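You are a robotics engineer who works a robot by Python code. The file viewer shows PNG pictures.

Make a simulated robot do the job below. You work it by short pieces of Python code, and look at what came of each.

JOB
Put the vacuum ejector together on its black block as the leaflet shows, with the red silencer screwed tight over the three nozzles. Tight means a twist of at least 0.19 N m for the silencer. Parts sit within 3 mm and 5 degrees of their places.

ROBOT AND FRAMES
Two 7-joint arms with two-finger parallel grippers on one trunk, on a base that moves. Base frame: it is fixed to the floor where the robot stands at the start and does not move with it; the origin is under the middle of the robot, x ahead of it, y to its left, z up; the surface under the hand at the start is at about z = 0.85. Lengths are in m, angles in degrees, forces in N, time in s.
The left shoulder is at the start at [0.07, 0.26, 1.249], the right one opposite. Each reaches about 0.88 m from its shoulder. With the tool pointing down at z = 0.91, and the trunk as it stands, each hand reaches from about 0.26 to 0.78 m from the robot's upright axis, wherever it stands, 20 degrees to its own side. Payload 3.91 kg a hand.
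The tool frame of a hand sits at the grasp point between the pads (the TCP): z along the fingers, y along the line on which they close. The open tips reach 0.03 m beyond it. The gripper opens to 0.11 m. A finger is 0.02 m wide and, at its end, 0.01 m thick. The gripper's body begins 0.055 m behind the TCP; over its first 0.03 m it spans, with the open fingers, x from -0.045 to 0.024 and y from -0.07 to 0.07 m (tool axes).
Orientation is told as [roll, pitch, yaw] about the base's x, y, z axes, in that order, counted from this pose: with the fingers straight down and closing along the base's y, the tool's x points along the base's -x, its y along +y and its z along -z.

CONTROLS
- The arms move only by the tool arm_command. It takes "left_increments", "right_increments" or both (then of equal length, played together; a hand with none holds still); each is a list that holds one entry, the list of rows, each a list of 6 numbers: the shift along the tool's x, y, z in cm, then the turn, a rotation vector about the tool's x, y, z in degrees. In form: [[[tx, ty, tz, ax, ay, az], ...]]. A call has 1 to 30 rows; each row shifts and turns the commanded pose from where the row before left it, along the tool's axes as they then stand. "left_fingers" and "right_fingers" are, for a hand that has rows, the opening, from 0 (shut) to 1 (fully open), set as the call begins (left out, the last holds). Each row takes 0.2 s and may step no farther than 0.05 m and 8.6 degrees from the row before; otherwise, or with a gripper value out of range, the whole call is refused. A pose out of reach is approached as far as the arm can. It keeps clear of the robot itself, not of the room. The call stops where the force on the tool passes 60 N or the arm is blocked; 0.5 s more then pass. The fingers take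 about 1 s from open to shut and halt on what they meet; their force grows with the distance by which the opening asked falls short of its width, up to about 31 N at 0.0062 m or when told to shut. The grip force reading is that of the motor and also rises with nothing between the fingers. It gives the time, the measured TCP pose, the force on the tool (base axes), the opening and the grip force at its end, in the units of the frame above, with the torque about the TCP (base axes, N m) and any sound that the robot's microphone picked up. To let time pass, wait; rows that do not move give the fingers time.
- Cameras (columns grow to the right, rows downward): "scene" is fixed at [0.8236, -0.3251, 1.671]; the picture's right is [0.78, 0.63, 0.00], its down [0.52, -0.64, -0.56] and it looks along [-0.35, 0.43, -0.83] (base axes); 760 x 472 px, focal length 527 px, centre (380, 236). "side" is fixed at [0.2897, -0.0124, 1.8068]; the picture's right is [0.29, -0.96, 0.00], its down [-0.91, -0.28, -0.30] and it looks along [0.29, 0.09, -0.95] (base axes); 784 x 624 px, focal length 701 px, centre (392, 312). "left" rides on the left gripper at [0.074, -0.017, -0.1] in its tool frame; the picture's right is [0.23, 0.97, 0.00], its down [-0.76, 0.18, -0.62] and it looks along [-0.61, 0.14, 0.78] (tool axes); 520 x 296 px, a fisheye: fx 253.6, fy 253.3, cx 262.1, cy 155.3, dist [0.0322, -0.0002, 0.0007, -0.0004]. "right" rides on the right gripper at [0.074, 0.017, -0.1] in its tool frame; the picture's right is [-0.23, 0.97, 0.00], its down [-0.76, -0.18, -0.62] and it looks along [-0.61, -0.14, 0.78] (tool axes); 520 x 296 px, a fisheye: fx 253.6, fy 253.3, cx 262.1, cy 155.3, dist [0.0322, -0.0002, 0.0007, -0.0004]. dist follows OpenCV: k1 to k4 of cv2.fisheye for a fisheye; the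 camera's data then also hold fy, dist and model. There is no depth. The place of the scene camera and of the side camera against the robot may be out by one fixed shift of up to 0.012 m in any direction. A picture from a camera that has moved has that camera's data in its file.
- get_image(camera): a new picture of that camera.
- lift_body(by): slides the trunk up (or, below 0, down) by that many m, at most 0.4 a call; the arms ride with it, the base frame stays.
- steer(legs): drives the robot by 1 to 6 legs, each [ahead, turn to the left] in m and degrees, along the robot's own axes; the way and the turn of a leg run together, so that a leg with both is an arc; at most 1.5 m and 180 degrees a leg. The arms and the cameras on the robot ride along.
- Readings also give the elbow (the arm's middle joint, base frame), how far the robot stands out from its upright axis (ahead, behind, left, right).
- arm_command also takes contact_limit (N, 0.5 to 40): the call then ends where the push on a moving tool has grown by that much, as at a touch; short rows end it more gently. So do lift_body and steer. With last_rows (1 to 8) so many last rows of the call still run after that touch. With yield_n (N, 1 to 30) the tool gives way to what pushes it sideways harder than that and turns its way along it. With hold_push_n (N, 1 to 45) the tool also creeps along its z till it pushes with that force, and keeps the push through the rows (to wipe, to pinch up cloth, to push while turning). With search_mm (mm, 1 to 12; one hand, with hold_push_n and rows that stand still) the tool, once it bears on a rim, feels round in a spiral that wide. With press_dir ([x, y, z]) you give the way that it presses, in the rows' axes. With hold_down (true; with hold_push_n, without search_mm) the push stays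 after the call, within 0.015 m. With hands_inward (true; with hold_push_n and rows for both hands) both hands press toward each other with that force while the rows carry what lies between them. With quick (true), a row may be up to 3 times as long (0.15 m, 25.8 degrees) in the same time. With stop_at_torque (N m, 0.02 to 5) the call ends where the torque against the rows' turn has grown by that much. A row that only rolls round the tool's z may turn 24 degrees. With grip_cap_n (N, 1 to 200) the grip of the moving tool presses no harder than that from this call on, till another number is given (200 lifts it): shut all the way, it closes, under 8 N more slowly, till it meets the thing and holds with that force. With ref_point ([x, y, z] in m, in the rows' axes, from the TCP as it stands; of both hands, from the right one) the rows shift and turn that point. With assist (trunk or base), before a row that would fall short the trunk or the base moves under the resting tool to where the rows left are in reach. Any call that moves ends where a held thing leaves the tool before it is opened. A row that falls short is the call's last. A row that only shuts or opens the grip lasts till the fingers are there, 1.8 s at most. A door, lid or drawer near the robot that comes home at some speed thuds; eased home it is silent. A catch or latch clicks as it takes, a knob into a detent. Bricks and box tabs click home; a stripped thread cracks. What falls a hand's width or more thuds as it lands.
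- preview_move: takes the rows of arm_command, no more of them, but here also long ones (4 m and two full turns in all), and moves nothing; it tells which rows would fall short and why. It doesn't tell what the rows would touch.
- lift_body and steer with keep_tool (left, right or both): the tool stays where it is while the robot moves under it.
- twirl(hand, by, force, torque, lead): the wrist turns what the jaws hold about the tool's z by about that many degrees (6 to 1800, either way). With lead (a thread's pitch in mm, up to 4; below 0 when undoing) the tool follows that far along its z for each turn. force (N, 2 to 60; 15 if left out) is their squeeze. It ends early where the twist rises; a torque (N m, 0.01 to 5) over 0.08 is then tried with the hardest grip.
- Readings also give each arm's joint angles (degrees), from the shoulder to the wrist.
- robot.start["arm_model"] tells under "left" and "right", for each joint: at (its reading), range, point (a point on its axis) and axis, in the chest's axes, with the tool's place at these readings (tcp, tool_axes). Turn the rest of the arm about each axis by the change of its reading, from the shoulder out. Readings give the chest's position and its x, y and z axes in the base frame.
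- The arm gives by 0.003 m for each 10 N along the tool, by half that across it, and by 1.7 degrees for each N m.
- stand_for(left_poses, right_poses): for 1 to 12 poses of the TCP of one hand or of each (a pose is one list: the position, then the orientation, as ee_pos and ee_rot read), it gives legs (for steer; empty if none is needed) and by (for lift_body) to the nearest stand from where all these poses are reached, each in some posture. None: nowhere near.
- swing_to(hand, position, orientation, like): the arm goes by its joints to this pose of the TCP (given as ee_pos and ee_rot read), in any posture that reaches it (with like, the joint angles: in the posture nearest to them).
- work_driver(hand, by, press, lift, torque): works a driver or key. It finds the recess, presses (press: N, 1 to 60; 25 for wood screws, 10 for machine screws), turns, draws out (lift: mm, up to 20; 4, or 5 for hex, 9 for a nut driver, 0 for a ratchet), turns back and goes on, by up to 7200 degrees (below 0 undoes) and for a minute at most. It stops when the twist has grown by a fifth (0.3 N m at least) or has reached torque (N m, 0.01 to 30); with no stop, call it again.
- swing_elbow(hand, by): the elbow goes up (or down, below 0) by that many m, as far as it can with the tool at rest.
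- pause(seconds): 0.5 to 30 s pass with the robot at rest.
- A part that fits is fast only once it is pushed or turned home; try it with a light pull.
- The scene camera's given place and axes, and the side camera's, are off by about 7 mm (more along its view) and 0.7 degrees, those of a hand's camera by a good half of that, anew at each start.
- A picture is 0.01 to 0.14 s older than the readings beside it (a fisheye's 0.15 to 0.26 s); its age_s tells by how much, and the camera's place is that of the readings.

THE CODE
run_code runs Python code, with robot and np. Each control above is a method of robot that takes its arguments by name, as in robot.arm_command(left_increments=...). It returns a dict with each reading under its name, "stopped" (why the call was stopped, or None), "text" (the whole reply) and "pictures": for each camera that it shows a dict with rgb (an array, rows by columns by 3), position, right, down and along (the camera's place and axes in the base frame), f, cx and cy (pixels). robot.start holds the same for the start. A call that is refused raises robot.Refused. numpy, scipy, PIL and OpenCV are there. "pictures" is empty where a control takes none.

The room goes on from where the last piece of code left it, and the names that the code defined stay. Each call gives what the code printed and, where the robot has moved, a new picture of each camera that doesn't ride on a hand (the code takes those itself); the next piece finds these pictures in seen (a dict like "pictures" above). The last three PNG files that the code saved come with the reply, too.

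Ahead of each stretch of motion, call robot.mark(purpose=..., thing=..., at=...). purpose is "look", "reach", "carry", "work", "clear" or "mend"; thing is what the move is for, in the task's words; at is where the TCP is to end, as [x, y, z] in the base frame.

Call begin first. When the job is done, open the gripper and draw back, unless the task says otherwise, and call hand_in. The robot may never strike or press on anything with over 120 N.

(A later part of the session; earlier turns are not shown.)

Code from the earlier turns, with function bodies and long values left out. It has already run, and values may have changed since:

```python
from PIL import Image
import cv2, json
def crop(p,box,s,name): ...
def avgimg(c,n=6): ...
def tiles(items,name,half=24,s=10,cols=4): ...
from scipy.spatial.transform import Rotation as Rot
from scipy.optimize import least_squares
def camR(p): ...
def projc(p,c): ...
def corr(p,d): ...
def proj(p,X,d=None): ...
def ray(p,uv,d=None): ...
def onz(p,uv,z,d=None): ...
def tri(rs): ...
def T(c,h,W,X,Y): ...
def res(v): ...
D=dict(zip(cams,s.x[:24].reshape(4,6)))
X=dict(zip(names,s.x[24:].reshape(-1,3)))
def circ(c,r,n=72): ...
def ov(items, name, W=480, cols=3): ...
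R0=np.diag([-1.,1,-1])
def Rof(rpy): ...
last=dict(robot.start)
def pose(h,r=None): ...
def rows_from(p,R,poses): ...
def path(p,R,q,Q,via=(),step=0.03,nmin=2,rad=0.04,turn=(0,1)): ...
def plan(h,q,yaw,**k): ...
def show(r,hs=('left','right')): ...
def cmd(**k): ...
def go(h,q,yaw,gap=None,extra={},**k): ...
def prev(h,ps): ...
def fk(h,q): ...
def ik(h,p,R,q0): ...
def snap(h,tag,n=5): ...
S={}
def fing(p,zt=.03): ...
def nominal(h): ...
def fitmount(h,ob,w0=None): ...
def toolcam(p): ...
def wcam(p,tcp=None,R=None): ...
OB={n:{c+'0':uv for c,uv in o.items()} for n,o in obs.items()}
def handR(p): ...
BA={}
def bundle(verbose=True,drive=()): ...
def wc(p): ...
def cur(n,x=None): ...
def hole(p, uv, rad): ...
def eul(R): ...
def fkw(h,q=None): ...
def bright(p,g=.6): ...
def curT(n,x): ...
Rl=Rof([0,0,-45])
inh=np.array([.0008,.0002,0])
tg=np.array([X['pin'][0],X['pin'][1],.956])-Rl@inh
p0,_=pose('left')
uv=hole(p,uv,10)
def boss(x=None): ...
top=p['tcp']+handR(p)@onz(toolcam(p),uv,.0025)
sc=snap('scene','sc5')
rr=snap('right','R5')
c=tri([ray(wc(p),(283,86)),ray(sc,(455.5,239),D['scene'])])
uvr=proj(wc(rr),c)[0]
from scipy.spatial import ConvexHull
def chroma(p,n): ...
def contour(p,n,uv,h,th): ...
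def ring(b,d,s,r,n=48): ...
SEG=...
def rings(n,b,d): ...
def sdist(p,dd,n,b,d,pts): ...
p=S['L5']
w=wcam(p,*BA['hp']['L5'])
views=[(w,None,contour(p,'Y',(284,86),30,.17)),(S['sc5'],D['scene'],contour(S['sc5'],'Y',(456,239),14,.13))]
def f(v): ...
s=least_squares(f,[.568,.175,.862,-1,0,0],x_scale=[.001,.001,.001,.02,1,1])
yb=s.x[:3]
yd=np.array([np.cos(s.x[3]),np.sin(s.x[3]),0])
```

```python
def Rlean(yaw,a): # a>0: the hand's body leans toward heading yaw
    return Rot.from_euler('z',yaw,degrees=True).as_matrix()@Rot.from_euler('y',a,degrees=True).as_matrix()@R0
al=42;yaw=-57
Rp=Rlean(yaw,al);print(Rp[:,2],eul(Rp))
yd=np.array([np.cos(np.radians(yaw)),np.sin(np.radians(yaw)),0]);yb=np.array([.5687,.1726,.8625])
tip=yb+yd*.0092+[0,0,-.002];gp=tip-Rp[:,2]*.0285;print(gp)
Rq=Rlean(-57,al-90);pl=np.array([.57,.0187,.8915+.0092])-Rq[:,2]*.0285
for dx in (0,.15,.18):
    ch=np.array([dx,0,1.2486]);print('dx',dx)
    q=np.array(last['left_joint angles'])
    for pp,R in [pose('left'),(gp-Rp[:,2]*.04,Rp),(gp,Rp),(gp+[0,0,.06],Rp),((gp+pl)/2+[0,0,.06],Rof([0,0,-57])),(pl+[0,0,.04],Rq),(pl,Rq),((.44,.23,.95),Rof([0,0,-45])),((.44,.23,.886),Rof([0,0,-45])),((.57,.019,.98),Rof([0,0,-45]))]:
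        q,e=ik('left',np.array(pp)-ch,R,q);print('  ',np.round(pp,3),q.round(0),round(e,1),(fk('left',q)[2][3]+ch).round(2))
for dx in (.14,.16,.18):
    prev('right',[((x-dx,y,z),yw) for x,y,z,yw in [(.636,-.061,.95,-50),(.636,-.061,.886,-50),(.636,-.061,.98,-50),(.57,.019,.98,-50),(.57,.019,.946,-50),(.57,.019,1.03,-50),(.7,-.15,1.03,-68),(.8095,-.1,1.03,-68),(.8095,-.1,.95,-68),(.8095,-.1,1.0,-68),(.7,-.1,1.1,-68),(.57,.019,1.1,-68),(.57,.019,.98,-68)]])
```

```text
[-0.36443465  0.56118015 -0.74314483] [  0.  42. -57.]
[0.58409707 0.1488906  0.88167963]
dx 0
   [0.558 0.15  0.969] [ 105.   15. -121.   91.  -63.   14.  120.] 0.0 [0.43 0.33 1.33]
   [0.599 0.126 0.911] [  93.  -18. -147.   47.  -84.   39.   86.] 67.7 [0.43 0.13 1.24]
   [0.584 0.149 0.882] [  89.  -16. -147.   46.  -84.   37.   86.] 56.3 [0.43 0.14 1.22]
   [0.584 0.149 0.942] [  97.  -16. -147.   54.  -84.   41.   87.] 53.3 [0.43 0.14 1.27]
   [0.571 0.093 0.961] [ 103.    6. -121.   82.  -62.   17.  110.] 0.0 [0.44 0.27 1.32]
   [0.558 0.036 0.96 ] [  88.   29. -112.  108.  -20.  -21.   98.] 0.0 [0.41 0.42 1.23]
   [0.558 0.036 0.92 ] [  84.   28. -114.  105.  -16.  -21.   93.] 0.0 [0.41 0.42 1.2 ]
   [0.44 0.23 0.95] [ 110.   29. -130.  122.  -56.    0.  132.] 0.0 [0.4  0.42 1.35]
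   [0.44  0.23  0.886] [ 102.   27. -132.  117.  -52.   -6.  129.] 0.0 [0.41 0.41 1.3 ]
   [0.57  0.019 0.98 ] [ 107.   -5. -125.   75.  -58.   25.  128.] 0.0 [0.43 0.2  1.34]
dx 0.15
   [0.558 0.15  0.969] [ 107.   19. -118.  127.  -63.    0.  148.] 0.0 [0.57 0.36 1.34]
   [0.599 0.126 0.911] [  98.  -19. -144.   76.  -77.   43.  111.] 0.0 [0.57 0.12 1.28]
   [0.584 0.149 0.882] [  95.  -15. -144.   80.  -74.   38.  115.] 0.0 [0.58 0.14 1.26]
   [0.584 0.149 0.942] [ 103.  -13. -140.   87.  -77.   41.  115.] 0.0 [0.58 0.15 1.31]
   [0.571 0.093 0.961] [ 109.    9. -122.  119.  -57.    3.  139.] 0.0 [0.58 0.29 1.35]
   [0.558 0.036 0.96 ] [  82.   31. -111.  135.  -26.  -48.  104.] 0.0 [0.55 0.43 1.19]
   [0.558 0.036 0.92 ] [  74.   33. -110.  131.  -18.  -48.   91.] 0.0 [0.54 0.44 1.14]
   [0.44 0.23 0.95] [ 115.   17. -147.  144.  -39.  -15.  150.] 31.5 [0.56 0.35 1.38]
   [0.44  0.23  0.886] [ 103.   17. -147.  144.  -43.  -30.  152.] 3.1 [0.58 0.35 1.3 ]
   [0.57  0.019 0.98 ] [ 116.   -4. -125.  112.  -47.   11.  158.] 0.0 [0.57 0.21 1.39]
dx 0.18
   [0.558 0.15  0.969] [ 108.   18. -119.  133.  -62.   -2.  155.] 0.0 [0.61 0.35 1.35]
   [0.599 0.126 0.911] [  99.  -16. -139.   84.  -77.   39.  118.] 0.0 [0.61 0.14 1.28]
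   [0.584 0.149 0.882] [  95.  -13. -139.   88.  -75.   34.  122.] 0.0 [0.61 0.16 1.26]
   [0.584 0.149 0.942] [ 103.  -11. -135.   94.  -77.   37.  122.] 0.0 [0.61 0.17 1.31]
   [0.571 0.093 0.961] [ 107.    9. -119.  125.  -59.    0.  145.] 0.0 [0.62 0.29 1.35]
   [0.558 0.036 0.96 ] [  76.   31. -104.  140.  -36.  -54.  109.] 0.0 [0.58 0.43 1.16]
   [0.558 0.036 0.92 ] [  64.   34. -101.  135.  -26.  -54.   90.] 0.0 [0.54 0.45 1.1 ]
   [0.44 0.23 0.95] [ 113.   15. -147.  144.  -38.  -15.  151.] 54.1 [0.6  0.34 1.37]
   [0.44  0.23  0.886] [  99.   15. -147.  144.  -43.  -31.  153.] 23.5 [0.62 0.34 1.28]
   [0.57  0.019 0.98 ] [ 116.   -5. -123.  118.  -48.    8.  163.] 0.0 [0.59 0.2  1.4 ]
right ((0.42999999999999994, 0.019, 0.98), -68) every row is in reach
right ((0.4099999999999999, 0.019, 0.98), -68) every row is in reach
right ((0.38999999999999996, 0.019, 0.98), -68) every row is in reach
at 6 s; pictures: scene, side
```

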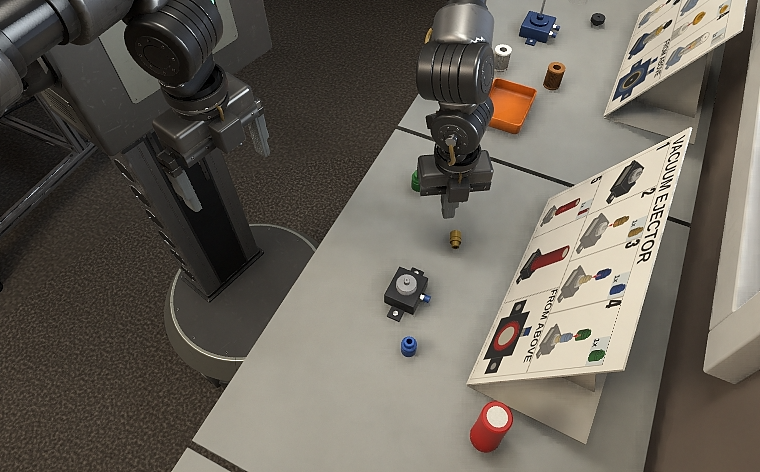

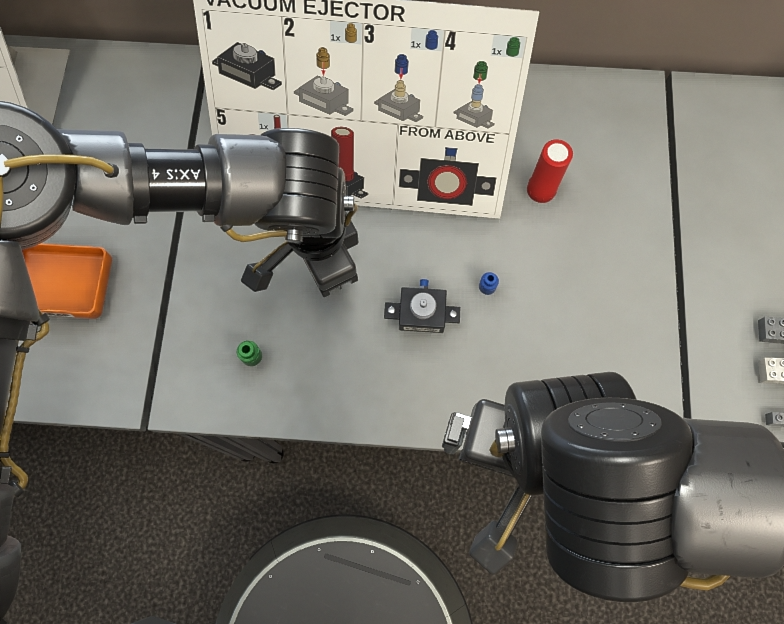

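```python
def test(a,t,dz=0,al=42):
    th=np.radians(t);ch=np.array([a*np.cos(th/2),a*np.sin(th/2),1.2486+dz]);C=Rot.from_euler('z',th).as_matrix();print('==',a,t,dz)
    Rp=Rlean(-57,al);Rq=Rlean(-57,al-90)
    q=np.array(last['left_joint angles'])
    for pp,R in [pose('left'),(gp+[0,0,.035],Rp),(gp,Rp),((gp+pl)/2+[0,0,.06],Rof([0,0,-57])),(pl+[0,0,.04],Rq),(pl,Rq),((.44,.23,.95),Rof([0,0,-45])),((.44,.23,.886),Rof([0,0,-45])),((.57,.019,.98),Rof([0,0,-45]))]:
        q,e=ik('left',C.T@(np.array(pp)-ch),C.T@R,q);print('  ',np.round(pp,3),q.round(0),round(e,1),(C@fk('left',q)[2][3]+ch).round(2))
    q=np.array(last['right_joint angles'])
    for pp in [(.636,-.061,.886),(.8095,-.1,1.03),(.8095,-.1,.95),(.57,.019,1.1)]:
        q,e=ik('right',C.T@(np.array(pp)-ch),C.T@Rof([0,0,-68]),q);print('  R',np.round(pp,3),q.round(0),round(e,1))
    print('right hand rides to',(C@(pose('right')[0]-[0,0,1.2486])+ch).round(3))
test(.13,5);test(.135,7);test(.125,3)
```

```text
== 0.13 5 0
   [0.558 0.15  0.969] [ 106.   13. -116.  117.  -63.    4.  141.] 0.0 [0.53 0.36 1.34]
   [0.584 0.149 0.917] [  96.  -23. -144.   67.  -84.   42.  100.] 1.6 [0.53 0.14 1.26]
   [0.584 0.149 0.882] [  91.  -23. -144.   63.  -84.   39.  100.] 4.4 [0.53 0.14 1.23]
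   [0.571 0.093 0.961] [ 105.    4. -116.  108.  -62.    6.  130.] 0.0 [0.55 0.3  1.33]
   [0.558 0.036 0.96 ] [  83.   26. -108.  128.  -27.  -41.  103.] 0.0 [0.51 0.44 1.19]
   [0.558 0.036 0.92 ] [  76.   26. -109.  124.  -21.  -41.   93.] 0.0 [0.5  0.44 1.15]
   [0.44 0.23 0.95] [ 112.   18. -133.  143.  -51.  -14.  153.] 0.0 [0.52 0.39 1.37]
   [0.44  0.23  0.886] [ 101.   17. -137.  137.  -50.  -22.  148.] 0.0 [0.53 0.39 1.3 ]
   [0.57  0.019 0.98 ] [ 111.   -8. -119.  101.  -55.   14.  148.] 0.0 [0.53 0.22 1.37]
  R [ 0.636 -0.061  0.886] [  86.   15. -105.   95.  -75.   -5. -117.] 0.0
  R [ 0.81 -0.1   1.03] [ 104.    3. -123.   50.  -74.   31. -150.] 0.0
  R [ 0.81 -0.1   0.95] [  96.    3. -124.   48.  -68.   27. -149.] 0.0
  R [0.57  0.019 1.1  ] [ 115.    5. -100.  108.  -75.   22.  -93.] 0.0
right hand rides to [ 0.506 -0.08   1.171]
== 0.135 7 0
   [0.558 0.15  0.969] [ 106.   10. -115.  115.  -63.    5.  140.] 0.0 [0.53 0.36 1.34]
   [0.584 0.149 0.917] [  97.  -23. -140.   69.  -84.   40.  102.] 11.4 [0.53 0.15 1.27]
   [0.584 0.149 0.882] [  92.  -23. -141.   65.  -84.   37.  101.] 14.2 [0.53 0.15 1.23]
   [0.571 0.093 0.961] [ 104.    2. -114.  107.  -64.    7.  129.] 0.0 [0.54 0.31 1.33]
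   [0.558 0.036 0.96 ] [  82.   23. -106.  127.  -29.  -40.  103.] 0.0 [0.51 0.44 1.19]
   [0.558 0.036 0.92 ] [  75.   24. -108.  123.  -22.  -41.   93.] 0.0 [0.5  0.44 1.15]
   [0.44 0.23 0.95] [ 111.   16. -131.  143.  -52.  -13.  153.] 0.0 [0.51 0.4  1.36]
   [0.44  0.23  0.886] [ 100.   15. -135.  136.  -52.  -21.  148.] 0.0 [0.53 0.4  1.29]
   [0.57  0.019 0.98 ] [ 110.  -10. -117.  100.  -56.   15.  147.] 0.0 [0.53 0.23 1.36]
  R [ 0.636 -0.061  0.886] [  86.   18. -104.   99.  -75.   -6. -114.] 0.0
  R [ 0.81 -0.1   1.03] [ 103.   10. -116.   56.  -78.   24. -149.] 0.0
  R [ 0.81 -0.1   0.95] [  96.    9. -117.   54.  -71.   20. -148.] 0.0
  R [0.57  0.019 1.1  ] [113.   8. -96. 111. -79.  20. -91.] 0.0
right hand rides to [ 0.514 -0.064  1.171]
== 0.125 3 0
   [0.558 0.15  0.969] [ 106.   15. -117.  118.  -63.    4.  141.] 0.0 [0.54 0.36 1.34]
   [0.584 0.149 0.917] [  98.  -21. -147.   71.  -78.   45.  104.] 0.0 [0.54 0.13 1.27]
   [0.584 0.149 0.882] [  92.  -21. -147.   64.  -81.   41.  101.] 0.0 [0.54 0.13 1.23]
   [0.571 0.093 0.961] [ 106.    6. -119.  110.  -60.    7.  131.] 0.0 [0.55 0.3  1.34]
   [0.558 0.036 0.96 ] [  84.   28. -111.  129.  -25.  -41.  103.] 0.0 [0.52 0.44 1.2 ]
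   [0.558 0.036 0.92 ] [  78.   29. -112.  125.  -18.  -41.   93.] 0.0 [0.51 0.44 1.16]
   [0.44 0.23 0.95] [ 118.   13. -147.  144.  -36.  -16.  150.] 0.5 [0.52 0.35 1.4 ]
   [0.44  0.23  0.886] [ 106.   14. -147.  138.  -39.  -23.  147.] 0.0 [0.54 0.36 1.32]
   [0.57  0.019 0.98 ] [ 116.   -9. -127.  104.  -45.   16.  152.] 0.0 [0.53 0.2  1.39]
  R [ 0.636 -0.061  0.886] [  87.   12. -105.   91.  -74.   -4. -119.] 0.0
  R [ 0.81 -0.1   1.03] [ 105.   -3. -134.   45.  -67.   41. -148.] 0.0
  R [ 0.81 -0.1   0.95] [  97.   -3. -134.   43.  -62.   36. -146.] 0.0
  R [0.57  0.019 1.1  ] [ 119.    1. -106.  105.  -68.   25.  -95.] 0.0
right hand rides to [ 0.498 -0.096  1.171]
at 6 s; pictures: none, as the robot has not moved
```

```python
robot.mark(purpose='mend',thing='yellow nozzle',at=[float(v) for v in gp])
r=robot.steer(legs=[[0.138,0]],keep_tool='left');last.update({a:b for a,b in r.items() if a!='pictures'});print(r['text'])
p=snap('left','L6');sc=snap('scene','sc6');rr=snap('right','R6')
w=wc(p);wr=wc(rr)
ov([(bright(w),None,proj(w,yb+yd*.015)[0],28,rings('Y',yb,yd)),(sc,D['scene'],(456,239),14,rings('Y',yb,yd)),(bright(w),None,proj(w,X['pin']-[0,0,.01])[0],28,boss()),
(wr,None,proj(wr,X['pin']-[0,0,.01])[0],24,boss()),(wr,None,proj(wr,X['B']-[0,0,.01])[0],24,cur('B')),(sc,D['scene'],(406,284),14,boss())],'a.png',W=520)
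```

```text
t: 9.8
left_ee_pos: [0.5573, 0.15, 0.9693]
left_ee_rot: [0.2, 0.0, -45.3]
left_ft_force: [0.1, -0.2, 0.5]
left_moment: [-0.01, -0.03, 0.01]
left_finger_gap: 0.0
left_grasp_force: 22.6
left_joint angles: [105.6, 19.8, -115.9, 124.0, -65.2, 1.0, 145.9]
left_elbow: [0.5638, 0.3632, 1.3378]
right_ee_pos: [0.5047, -0.1184, 1.1706]
right_ee_rot: [0.0, -0.1, 0.1]
right_ft_force: [-0.3, 0.7, -0.1]
right_moment: [-0.02, 0.01, -0.01]
right_finger_gap: 0.11
right_grasp_force: 0.1
right_joint angles: [119.4, 20.2, -83.4, 130.4, -83.7, 31.6, -156.4]
right_elbow: [0.5236, -0.3631, 1.4343]
trunk travel left (down, up): [-0.759, 0.181]
robot x, y, heading: [0.1357, -0.0008, 0.2]
stands out: [0.488, 0.284, 0.435, 0.43]
chest position: [0.1368, -0.0007, 1.2495]
chest axes: [[1.0, -0.0001, 0.0001], [0.0001, 1.0, 0.0], [-0.0001, 0.0, 1.0]]
at 10 s; pictures: scene, side, a.png
```

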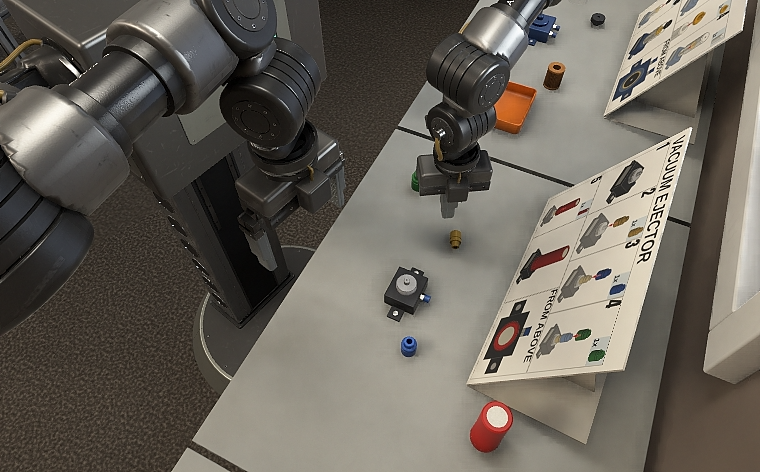

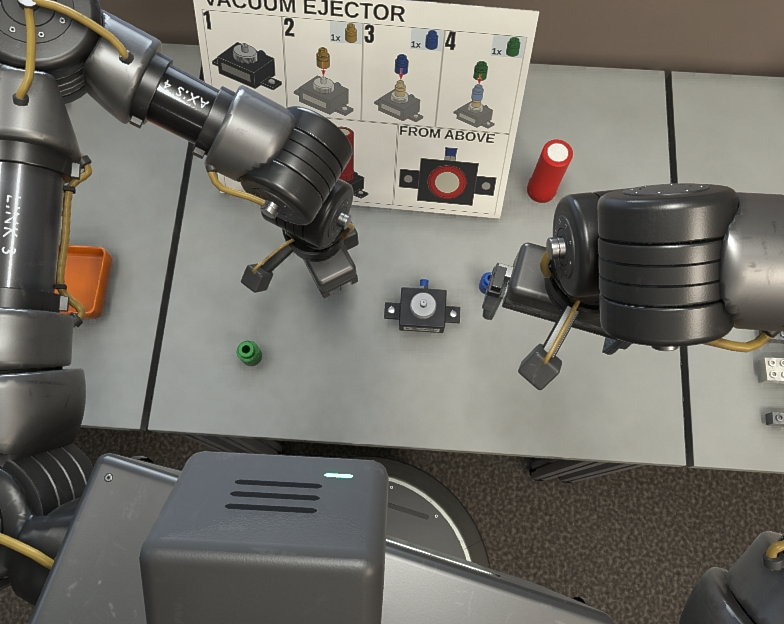

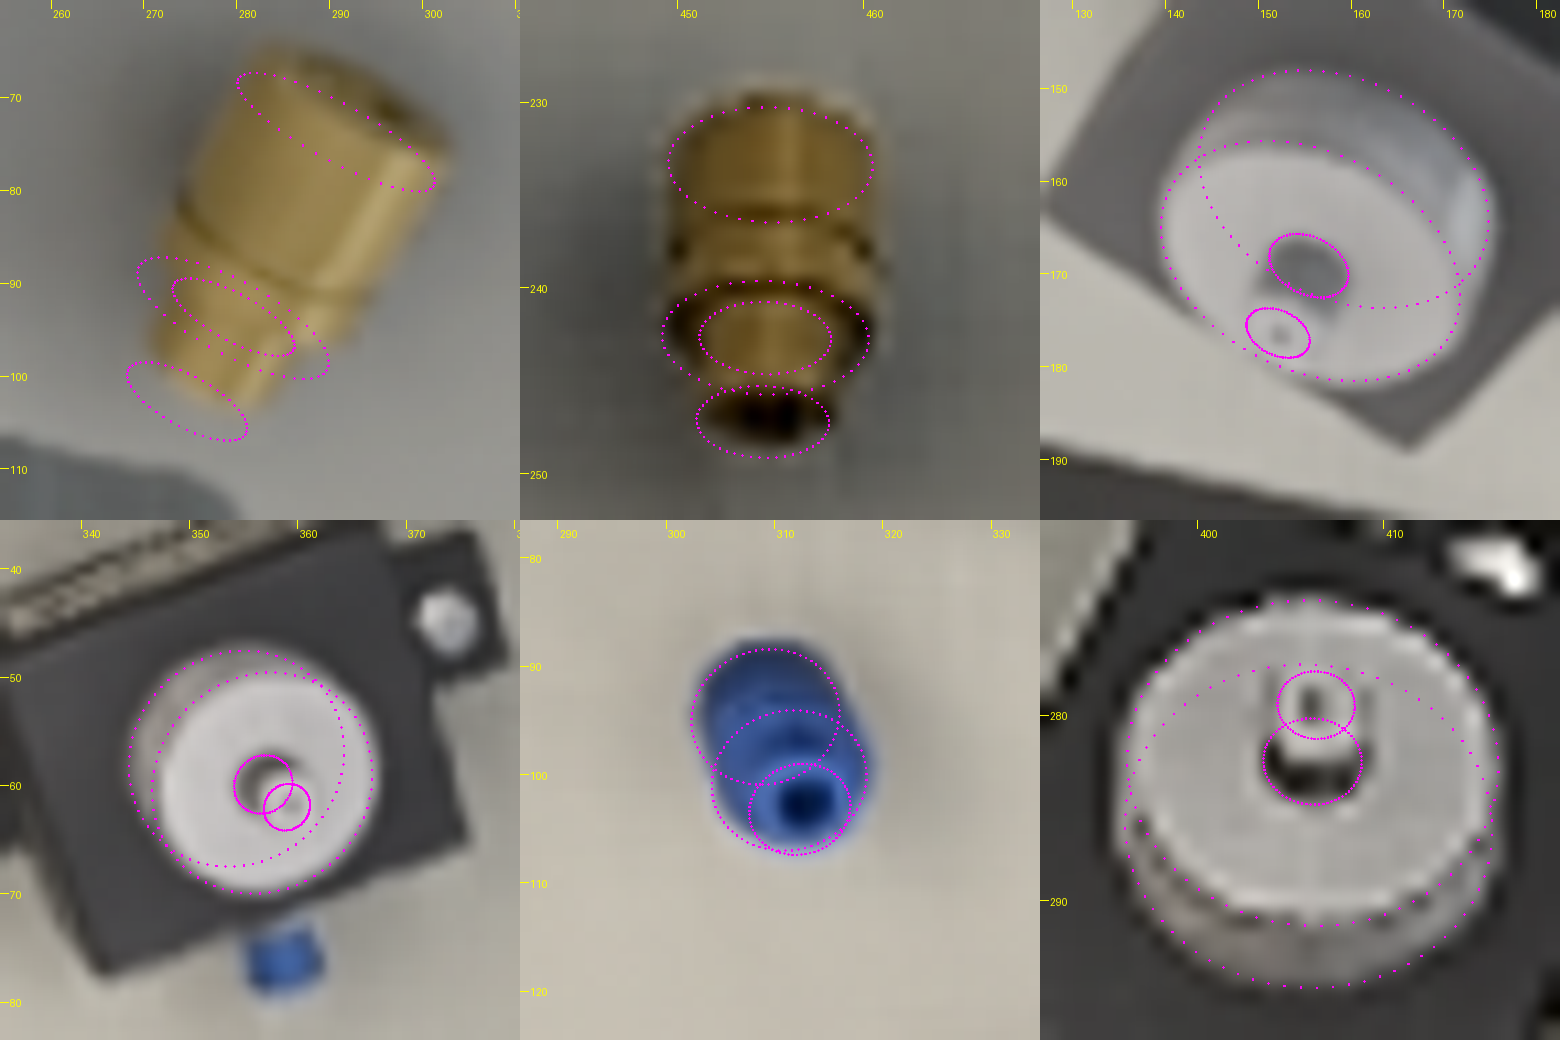

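```python
def fitlying(views,x0,z=None):
    def f(v):
        d=np.array([np.cos(v[3]),np.sin(v[3]),0]);r=[sdist(a,b,'Y',v[:3],d,c)-v[4+i] for i,(a,b,c) in enumerate(views)]
        if z: r.append([(v[2]-z)/.0001])
        return np.concatenate(r)
    s=least_squares(f,list(x0)+[0]*len(views),x_scale=[.001,.001,.001,.02]+[1]*len(views),loss='soft_l1',f_scale=.5);print(s.x.round(4),np.degrees(s.x[3]),s.fun.std());return s.x[:3],np.degrees(s.x[3])
views=[(wc(S['L6']),None,contour(S['L6'],'Y',(285,84),30,.17)),(S['sc6'],D['scene'],contour(S['sc6'],'Y',(456,239),14,.13))]
fitlying(views,[.568,.175,.862,-1])
yb,yaw=fitlying(views,[.568,.175,.862,-1],z=.862)
def grasp(yb,yaw,al):
    Rp=Rlean(yaw,al);yd=np.array([np.cos(np.radians(yaw)),np.sin(np.radians(yaw)),0])
    return yb+yd*.0092+[0,0,-.002]-Rp[:,2]*.0285,Rp,yd
gp,Rp,yd=grasp(yb,yaw,41)
pre=gp-Rp[:,2]*.03
p0,R=pose('left')
ps=path(p0,R,pre,Rp,step=.03)
Rq=Rlean(yaw,41-90)
allp=ps+[(gp,Rp),(gp+[0,0,.04],Rp),((gp+pl)/2+[0,0,.06],Rof([0,0,yaw])),(pl+[0,0,.03],Rq),(pl,Rq)]
print(len(ps),robot.preview_move(left_increments=[rows_from(p0,R,allp)])['text'])
q,e=ik('left',gp-last['chest position'],Rp,np.array([95,-15,-144,80,-74,38,115.]));print(q.round(0),e)
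nl=np.cross(X['lfL']-X['lfR'],X['lfTR']-X['lfR']);nl/=-np.linalg.norm(nl)
for a in fk('left',q)[2][3:]: print((a+last['chest position']).round(3),'from leaflet',((a+last['chest position']-X['lfR'])@nl).round(3))
```

```text
[ 0.5676  0.1752  0.8603 -0.9889 -0.3022  0.0076] -56.660362037365225 0.28512046495253546
[ 0.5671  0.1753  0.8617 -0.9886 -0.3932  0.0254] -56.64233496739596 0.4011742027202512
8 every row is in reach
[  95.  -15. -145.   78.  -74.   38.  113.] 0.00015311367482443903
[0.568 0.145 1.259] from leaflet 0.319
[0.629 0.002 1.083] from leaflet 0.204
[0.651 0.048 1.025] from leaflet 0.148
[0.631 0.078 0.983] from leaflet 0.139
at 10 s; pictures: scene, side
```

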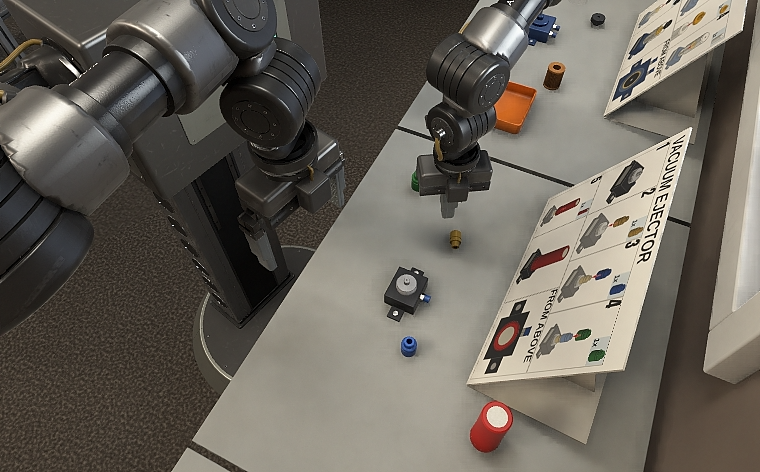

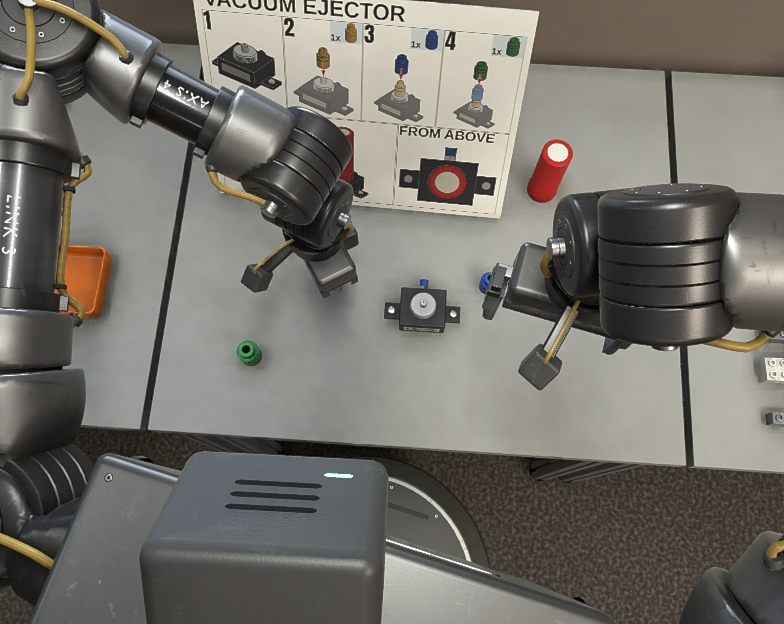

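```python
def goR(h,q,Q,gap=None,extra={},**k):
    p,R=pose(h);a={h+'_increments':[rows_from(p,R,path(p,R,q,Q,**k))]}
    if gap is not None: a[h+'_fingers']=gap/0.11
    return cmd(**a,**extra)
robot.mark(purpose='mend',thing='yellow nozzle',at=[float(v) for v in gp])
r=goR('left',gp-Rp[:,2]*.025,Rp,gap=.044,nmin=10)
p=snap('left','L7');sd=snap('side','sd7')
w=wc(p)
ov([(bright(w),None,proj(w,yb+yd*.015)[0]+[0,15],60,rings('Y',yb,yd)),(sd,D['side'],proj(sd,yb+yd*.015,D['side'])[0],24,rings('Y',yb,yd))],'a.png',W=780)
```

```text
t: 12.1
left_ee_pos: [0.5909, 0.1359, 0.9001]
left_ee_rot: [0.2, 41.1, -56.4]
left_ft_force: [-0.4, -1.3, 0.0]
left_moment: [0.02, 0.02, 0.02]
left_finger_gap: 0.0439
left_grasp_force: 0.1
left_joint angles: [95.8, -15.7, -141.2, 74.4, -79.9, 38.8, 109.2]
left_elbow: [0.568, 0.1397, 1.2621]
right_ee_pos: [0.505, -0.1189, 1.1705]
right_ee_rot: [0.0, -0.1, 0.1]
right_ft_force: [-0.5, -1.1, -0.7]
right_moment: [0.04, -0.01, 0.01]
right_finger_gap: 0.11
right_grasp_force: 0.0
right_joint angles: [119.4, 20.2, -83.4, 130.4, -83.7, 31.6, -156.4]
right_elbow: [0.5236, -0.3631, 1.4343]
left joints allow a turn about the tool's z of: [280.0, -60.0]
trunk travel left (down, up): [-0.759, 0.181]
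robot x, y, heading: [0.1356, -0.0008, 0.2]
stands out: [0.576, 0.284, 0.33, 0.431]
chest position: [0.1362, -0.0004, 1.2492]
chest axes: [[1.0, 0.0, -0.0002], [0.0, 1.0, 0.0005], [0.0002, -0.0005, 1.0]]
at 12 s; pictures: scene, side, a.png
```

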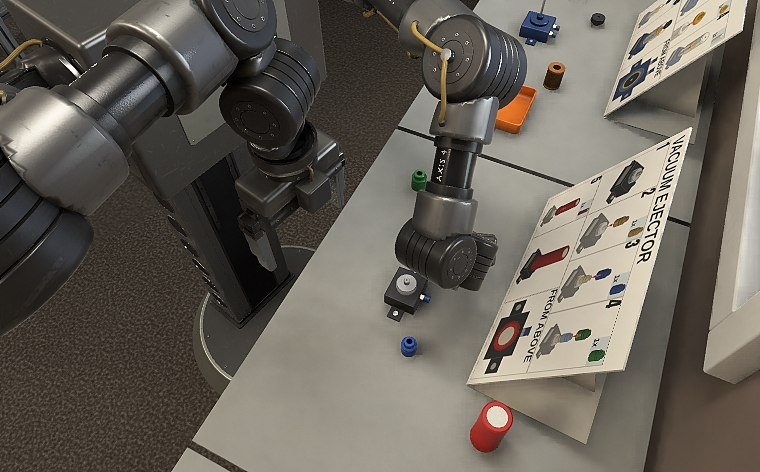

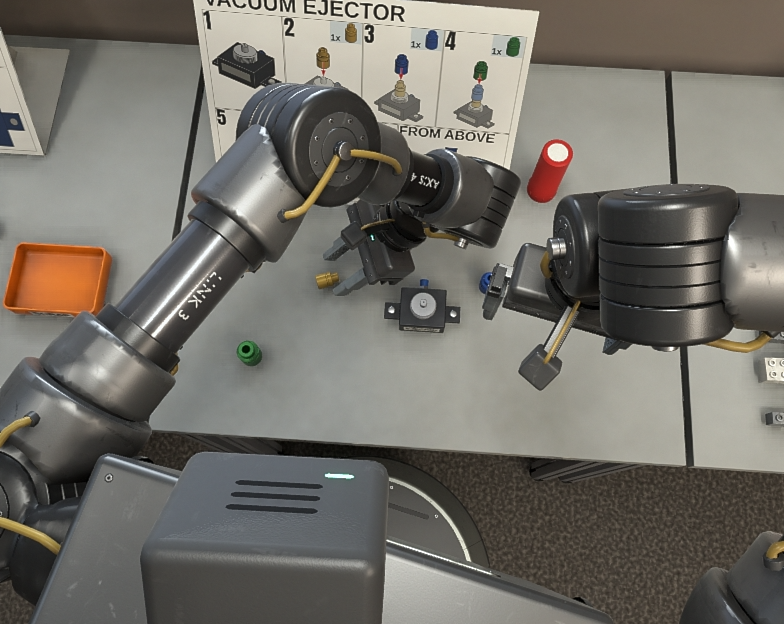

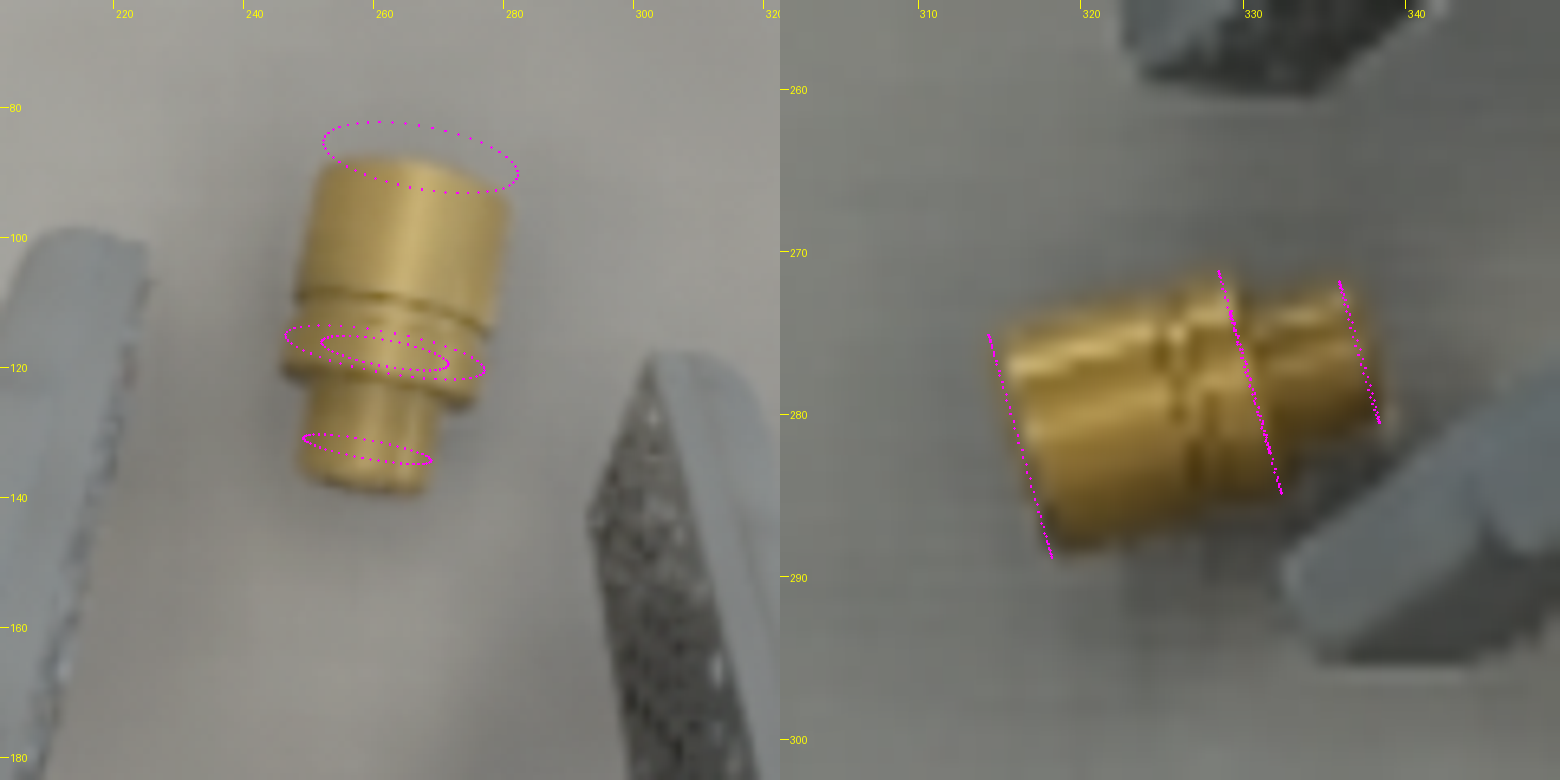

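```python
p=S['L7'];sd=S['sd7'];HR=handR(p);g=BA['g']
cY=contour(p,'Y',(263,113),36,.17)
yb2,yaw2=fitlying([(sd,D['side'],contour(sd,'Y',(327,280),16,.17))],[.567,.175,.862,-1],z=.862)
yd2=np.array([np.cos(np.radians(yaw)),np.sin(np.radians(yaw)),0])
fo=[((g[0],-.0223,g[2]),(332.2,288.8)),((-g[0],.0223,g[2]),(334.7,260.6)),((g[0],.0223,g[2]),(323.9,259.5))]
for a,uv in fo: print(proj(sd,p['tcp']+HR@a,D['side'])[0].round(1),uv)
def f(v):
    t=p['tcp']+v[:3];R=Rot.from_rotvec(v[3:6]).as_matrix()@HR
    return np.r_[(sdist(wcam(p,t,R),None,'Y',yb2,yd2,cY)-v[6])/1.5,np.concatenate([(proj(sd,t+R@a,D['side'])[0]-uv)/.4 for a,uv in fo]),v[:3]/.002,np.degrees(v[3:6])/.3,(v[6]+.35)/.2]
s=least_squares(f,np.zeros(7),x_scale=[.001]*6+[1]);print((s.x[:3]*1000).round(1),np.degrees(s.x[3:6]).round(2),s.x[6])
yb3,yaw3=fitlying([(wc(p),None,cY)],[.567,.175,.862,-1],z=.862)
gp3,_,_=grasp(yb3,yaw,41);gp2,_,_=grasp(yb2,yaw,41)
print((gp3-p['tcp']-BA['bias']['left']).round(4),(gp2-p['tcp']-s.x[:3]).round(4))
```

```text
[ 0.5674  0.1746  0.862  -1.0151 -0.4337] -58.16068718972552 0.3804238873816622
[333.  288.2] (332.2, 288.8)
[335.2 260. ] (334.7, 260.6)
[324.7 259.6] (323.9, 259.5)
[-1.5  1.   2.5] [ 0.34  0.07 -0.1 ] -0.36221036546927865
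[ 0.569   0.1722  0.862  -0.99   -0.6931] -56.720546078018614 0.3702048945652774
[-0.0064  0.0133 -0.0182] [-0.0066  0.0144 -0.0211]
at 12 s; pictures: none, as the robot has not moved
```

```python
def rel(h,dw,n=3,R=None,gap=None,tail=0,rot=None,**extra):
    R=pose(h)[1] if R is None else R
    row=list(map(float,R.T@np.array(dw)*100/n))+([0,0,0] if rot is None else list(map(float,R.T@np.array(rot)/n)))
    a={h+'_increments':[[row]*n+[[0]*6]*tail]}
    if gap is not None: a[h+'_fingers']=gap/0.11
    return cmd(**a,**extra)
robot.mark(purpose='mend',thing='yellow nozzle',at=[.5844,.1497,.8806])
r=rel('left',[-.0065,.0138,-.0195],n=5,contact_limit=4)
p=snap('left','L8');sd=snap('side','sd8');w=wc(p)
yb3,yaw3=fitlying([(w,None,contour(p,'Y',(260,130),40,.17))],[.567,.175,.862,-1],z=.862)
print('base in tool',(yb3-p['tcp'])@handR(p),'wanted',(yb-gp)@Rp)
def fing(p,R=None):
    cs=[];R=handR(p) if R is None else R;w_,_,zt=BA['g']
    for s in(-1,1):
        y=s*(p['gap']/2+.0004);t=np.linspace(0,1,15)[:,None]
        for a,b in [((w_,y,zt),(-w_,y,zt)),((w_,y,zt),(w_,y,0)),((-w_,y,zt),(-w_,y,0))]:
            cs.append((np.array(a)*(1-t)+np.array(b)*t)@R.T+p['tcp'])
    return cs
ov([(bright(w),None,(260,130),60,rings('Y',yb3,yd)+fing(p)),(sd,D['side'],(327,278),24,rings('Y',yb2,yd)+fing(p))],'a.png',W=780)
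```

```text
t: 13.5
left_ee_pos: [0.5827, 0.1505, 0.88]
left_ee_rot: [0.3, 41.0, -56.4]
left_ft_force: [-0.6, 0.4, -0.1]
left_moment: [-0.02, 0.06, -0.02]
left_finger_gap: 0.0439
left_grasp_force: 0.1
left_joint angles: [93.6, -13.7, -141.1, 76.2, -78.6, 35.4, 111.1]
left_elbow: [0.5705, 0.1532, 1.2472]
right_ee_pos: [0.505, -0.1182, 1.1705]
right_ee_rot: [0.0, -0.1, 0.1]
right_ft_force: [0.0, 0.8, -0.6]
right_moment: [-0.03, -0.01, 0.02]
right_finger_gap: 0.11
right_grasp_force: 0.1
right_joint angles: [119.4, 20.2, -83.4, 130.4, -83.7, 31.6, -156.4]
right_elbow: [0.5236, -0.3631, 1.4343]
left joints allow a turn about the tool's z of: [280.0, -60.0]
trunk travel left (down, up): [-0.759, 0.181]
robot x, y, heading: [0.1356, -0.0008, 0.2]
stands out: [0.567, 0.284, 0.329, 0.43]
chest position: [0.1364, 0.0003, 1.2494]
chest axes: [[1.0, -0.0001, -0.0002], [0.0001, 1.0, -0.0002], [0.0002, 0.0002, 1.0]]
[ 0.5657  0.1741  0.862  -0.9873 -0.8676] -56.57023075960512 0.5049526044678803
base in tool [ 0.0100987  -0.00125605  0.03263138] wanted [8.25544620e-03 2.19443222e-17 3.30263239e-02]
at 13 s; pictures: scene, side, a.png
```

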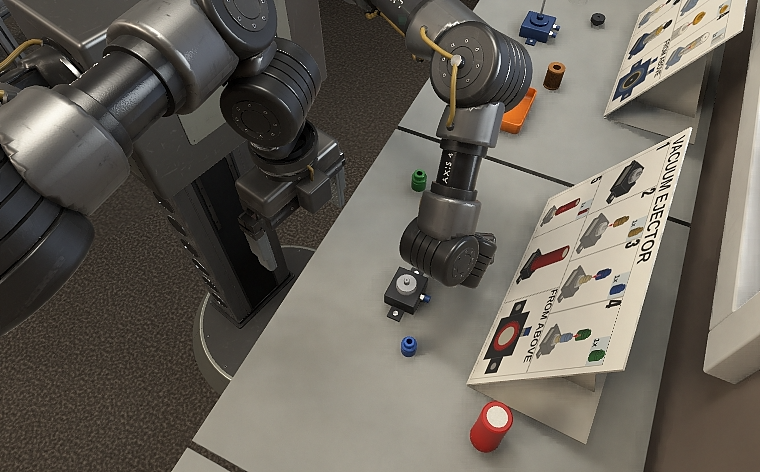

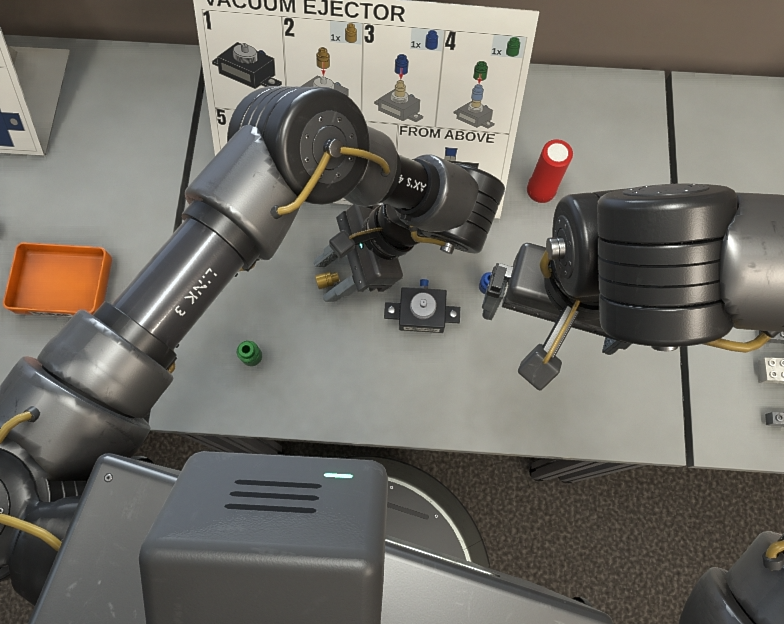

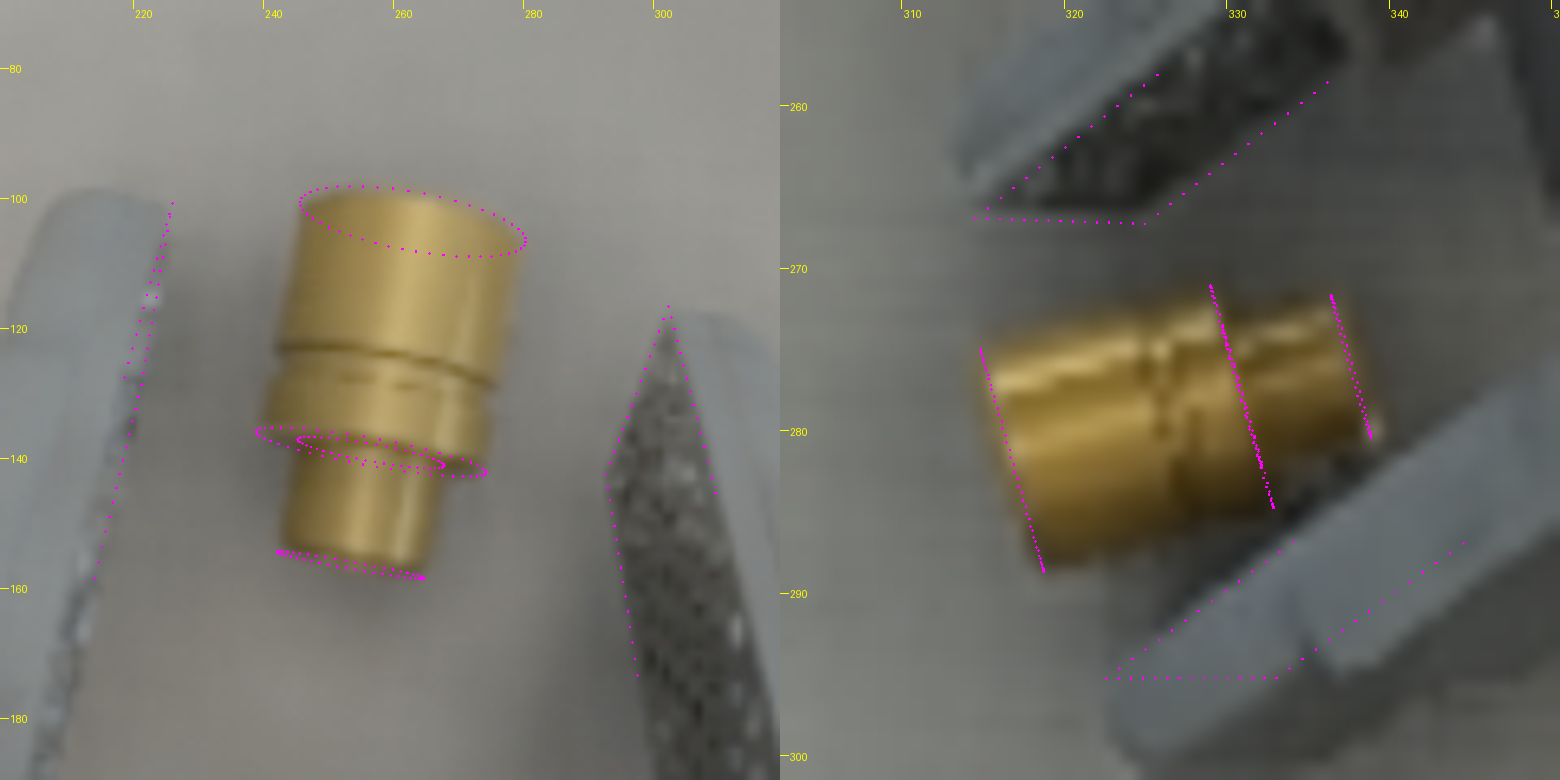

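```python
R=pose('left')[1]
r=rel('left',np.array([0,0,-.002])-R[:,1]*.0011-yd*.0010,n=2,contact_limit=3)
if r['stopped']: r=rel('left',[0,0,.001],n=1,gap=0,tail=2)
else: r=cmd(left_increments=[[[0]*6]*2],left_fingers=0)
p=snap('left','L9');w=wc(p)
Image.fromarray(bright(p)['rgb']).crop((200,70,320,190)).resize((960,960),Image.BICUBIC).save('a.png')
```

```text
t: 14.2
left_ee_pos: [0.5833, 0.1501, 0.8794]
left_ee_rot: [0.3, 41.0, -56.4]
left_ft_force: [1.1, 0.3, 0.1]
left_moment: [0.01, 0.02, -0.01]
left_finger_gap: 0.0438
left_grasp_force: 0.1
left_joint angles: [93.5, -13.6, -141.0, 76.4, -78.6, 35.1, 111.4]
left_elbow: [0.5678, 0.1529, 1.2466]
right_ee_pos: [0.505, -0.1185, 1.1705]
right_ee_rot: [0.0, -0.1, 0.1]
right_ft_force: [0.4, -0.7, -0.1]
right_moment: [-0.01, -0.02, 0.0]
right_finger_gap: 0.11
right_grasp_force: 0.0
right_joint angles: [119.4, 20.2, -83.4, 130.4, -83.7, 31.6, -156.4]
right_elbow: [0.5236, -0.3631, 1.4343]
left joints allow a turn about the tool's z of: [280.0, -60.0]
trunk travel left (down, up): [-0.759, 0.181]
robot x, y, heading: [0.1356, -0.0008, 0.2]
stands out: [0.566, 0.284, 0.329, 0.431]
chest position: [0.1364, 0.0, 1.2495]
chest axes: [[1.0, 0.0, -0.0002], [0.0, 1.0, 0.0001], [0.0002, -0.0001, 1.0]]
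t: 15.2
left_ee_pos: [0.583, 0.1496, 0.8793]
left_ee_rot: [0.2, 41.1, -56.5]
left_ft_force: [0.4, -0.6, 4.1]
left_mean force: [-0.02, -0.77, 2.94]
left_moment: [-0.05, 0.02, 0.0]
left_finger_gap: 0.0201
left_grasp_force: 30.6
left_joint angles: [93.5, -13.6, -141.0, 76.3, -78.6, 35.3, 111.2]
left_elbow: [0.5722, 0.1526, 1.2471]
right_ee_pos: [0.5046, -0.1189, 1.1705]
right_ee_rot: [0.0, -0.1, 0.0]
right_ft_force: [-0.8, -0.4, -1.0]
right_mean force: [-0.06, 0.21, -0.04]
right_moment: [-0.01, -0.02, -0.01]
right_finger_gap: 0.11
right_grasp_force: 0.0
right_joint angles: [119.4, 20.2, -83.4, 130.4, -83.7, 31.6, -156.4]
right_elbow: [0.5236, -0.3631, 1.4343]
left joints allow a turn about the tool's z of: [280.0, -60.0]
trunk travel left (down, up): [-0.759, 0.181]
robot x, y, heading: [0.1356, -0.0008, 0.2]
stands out: [0.566, 0.284, 0.328, 0.431]
chest position: [0.1367, 0.0001, 1.2493]
chest axes: [[1.0, -0.0001, 0.0001], [0.0001, 1.0, 0.0004], [-0.0001, -0.0004, 1.0]]
at 15 s; pictures: scene, side, a.png
```

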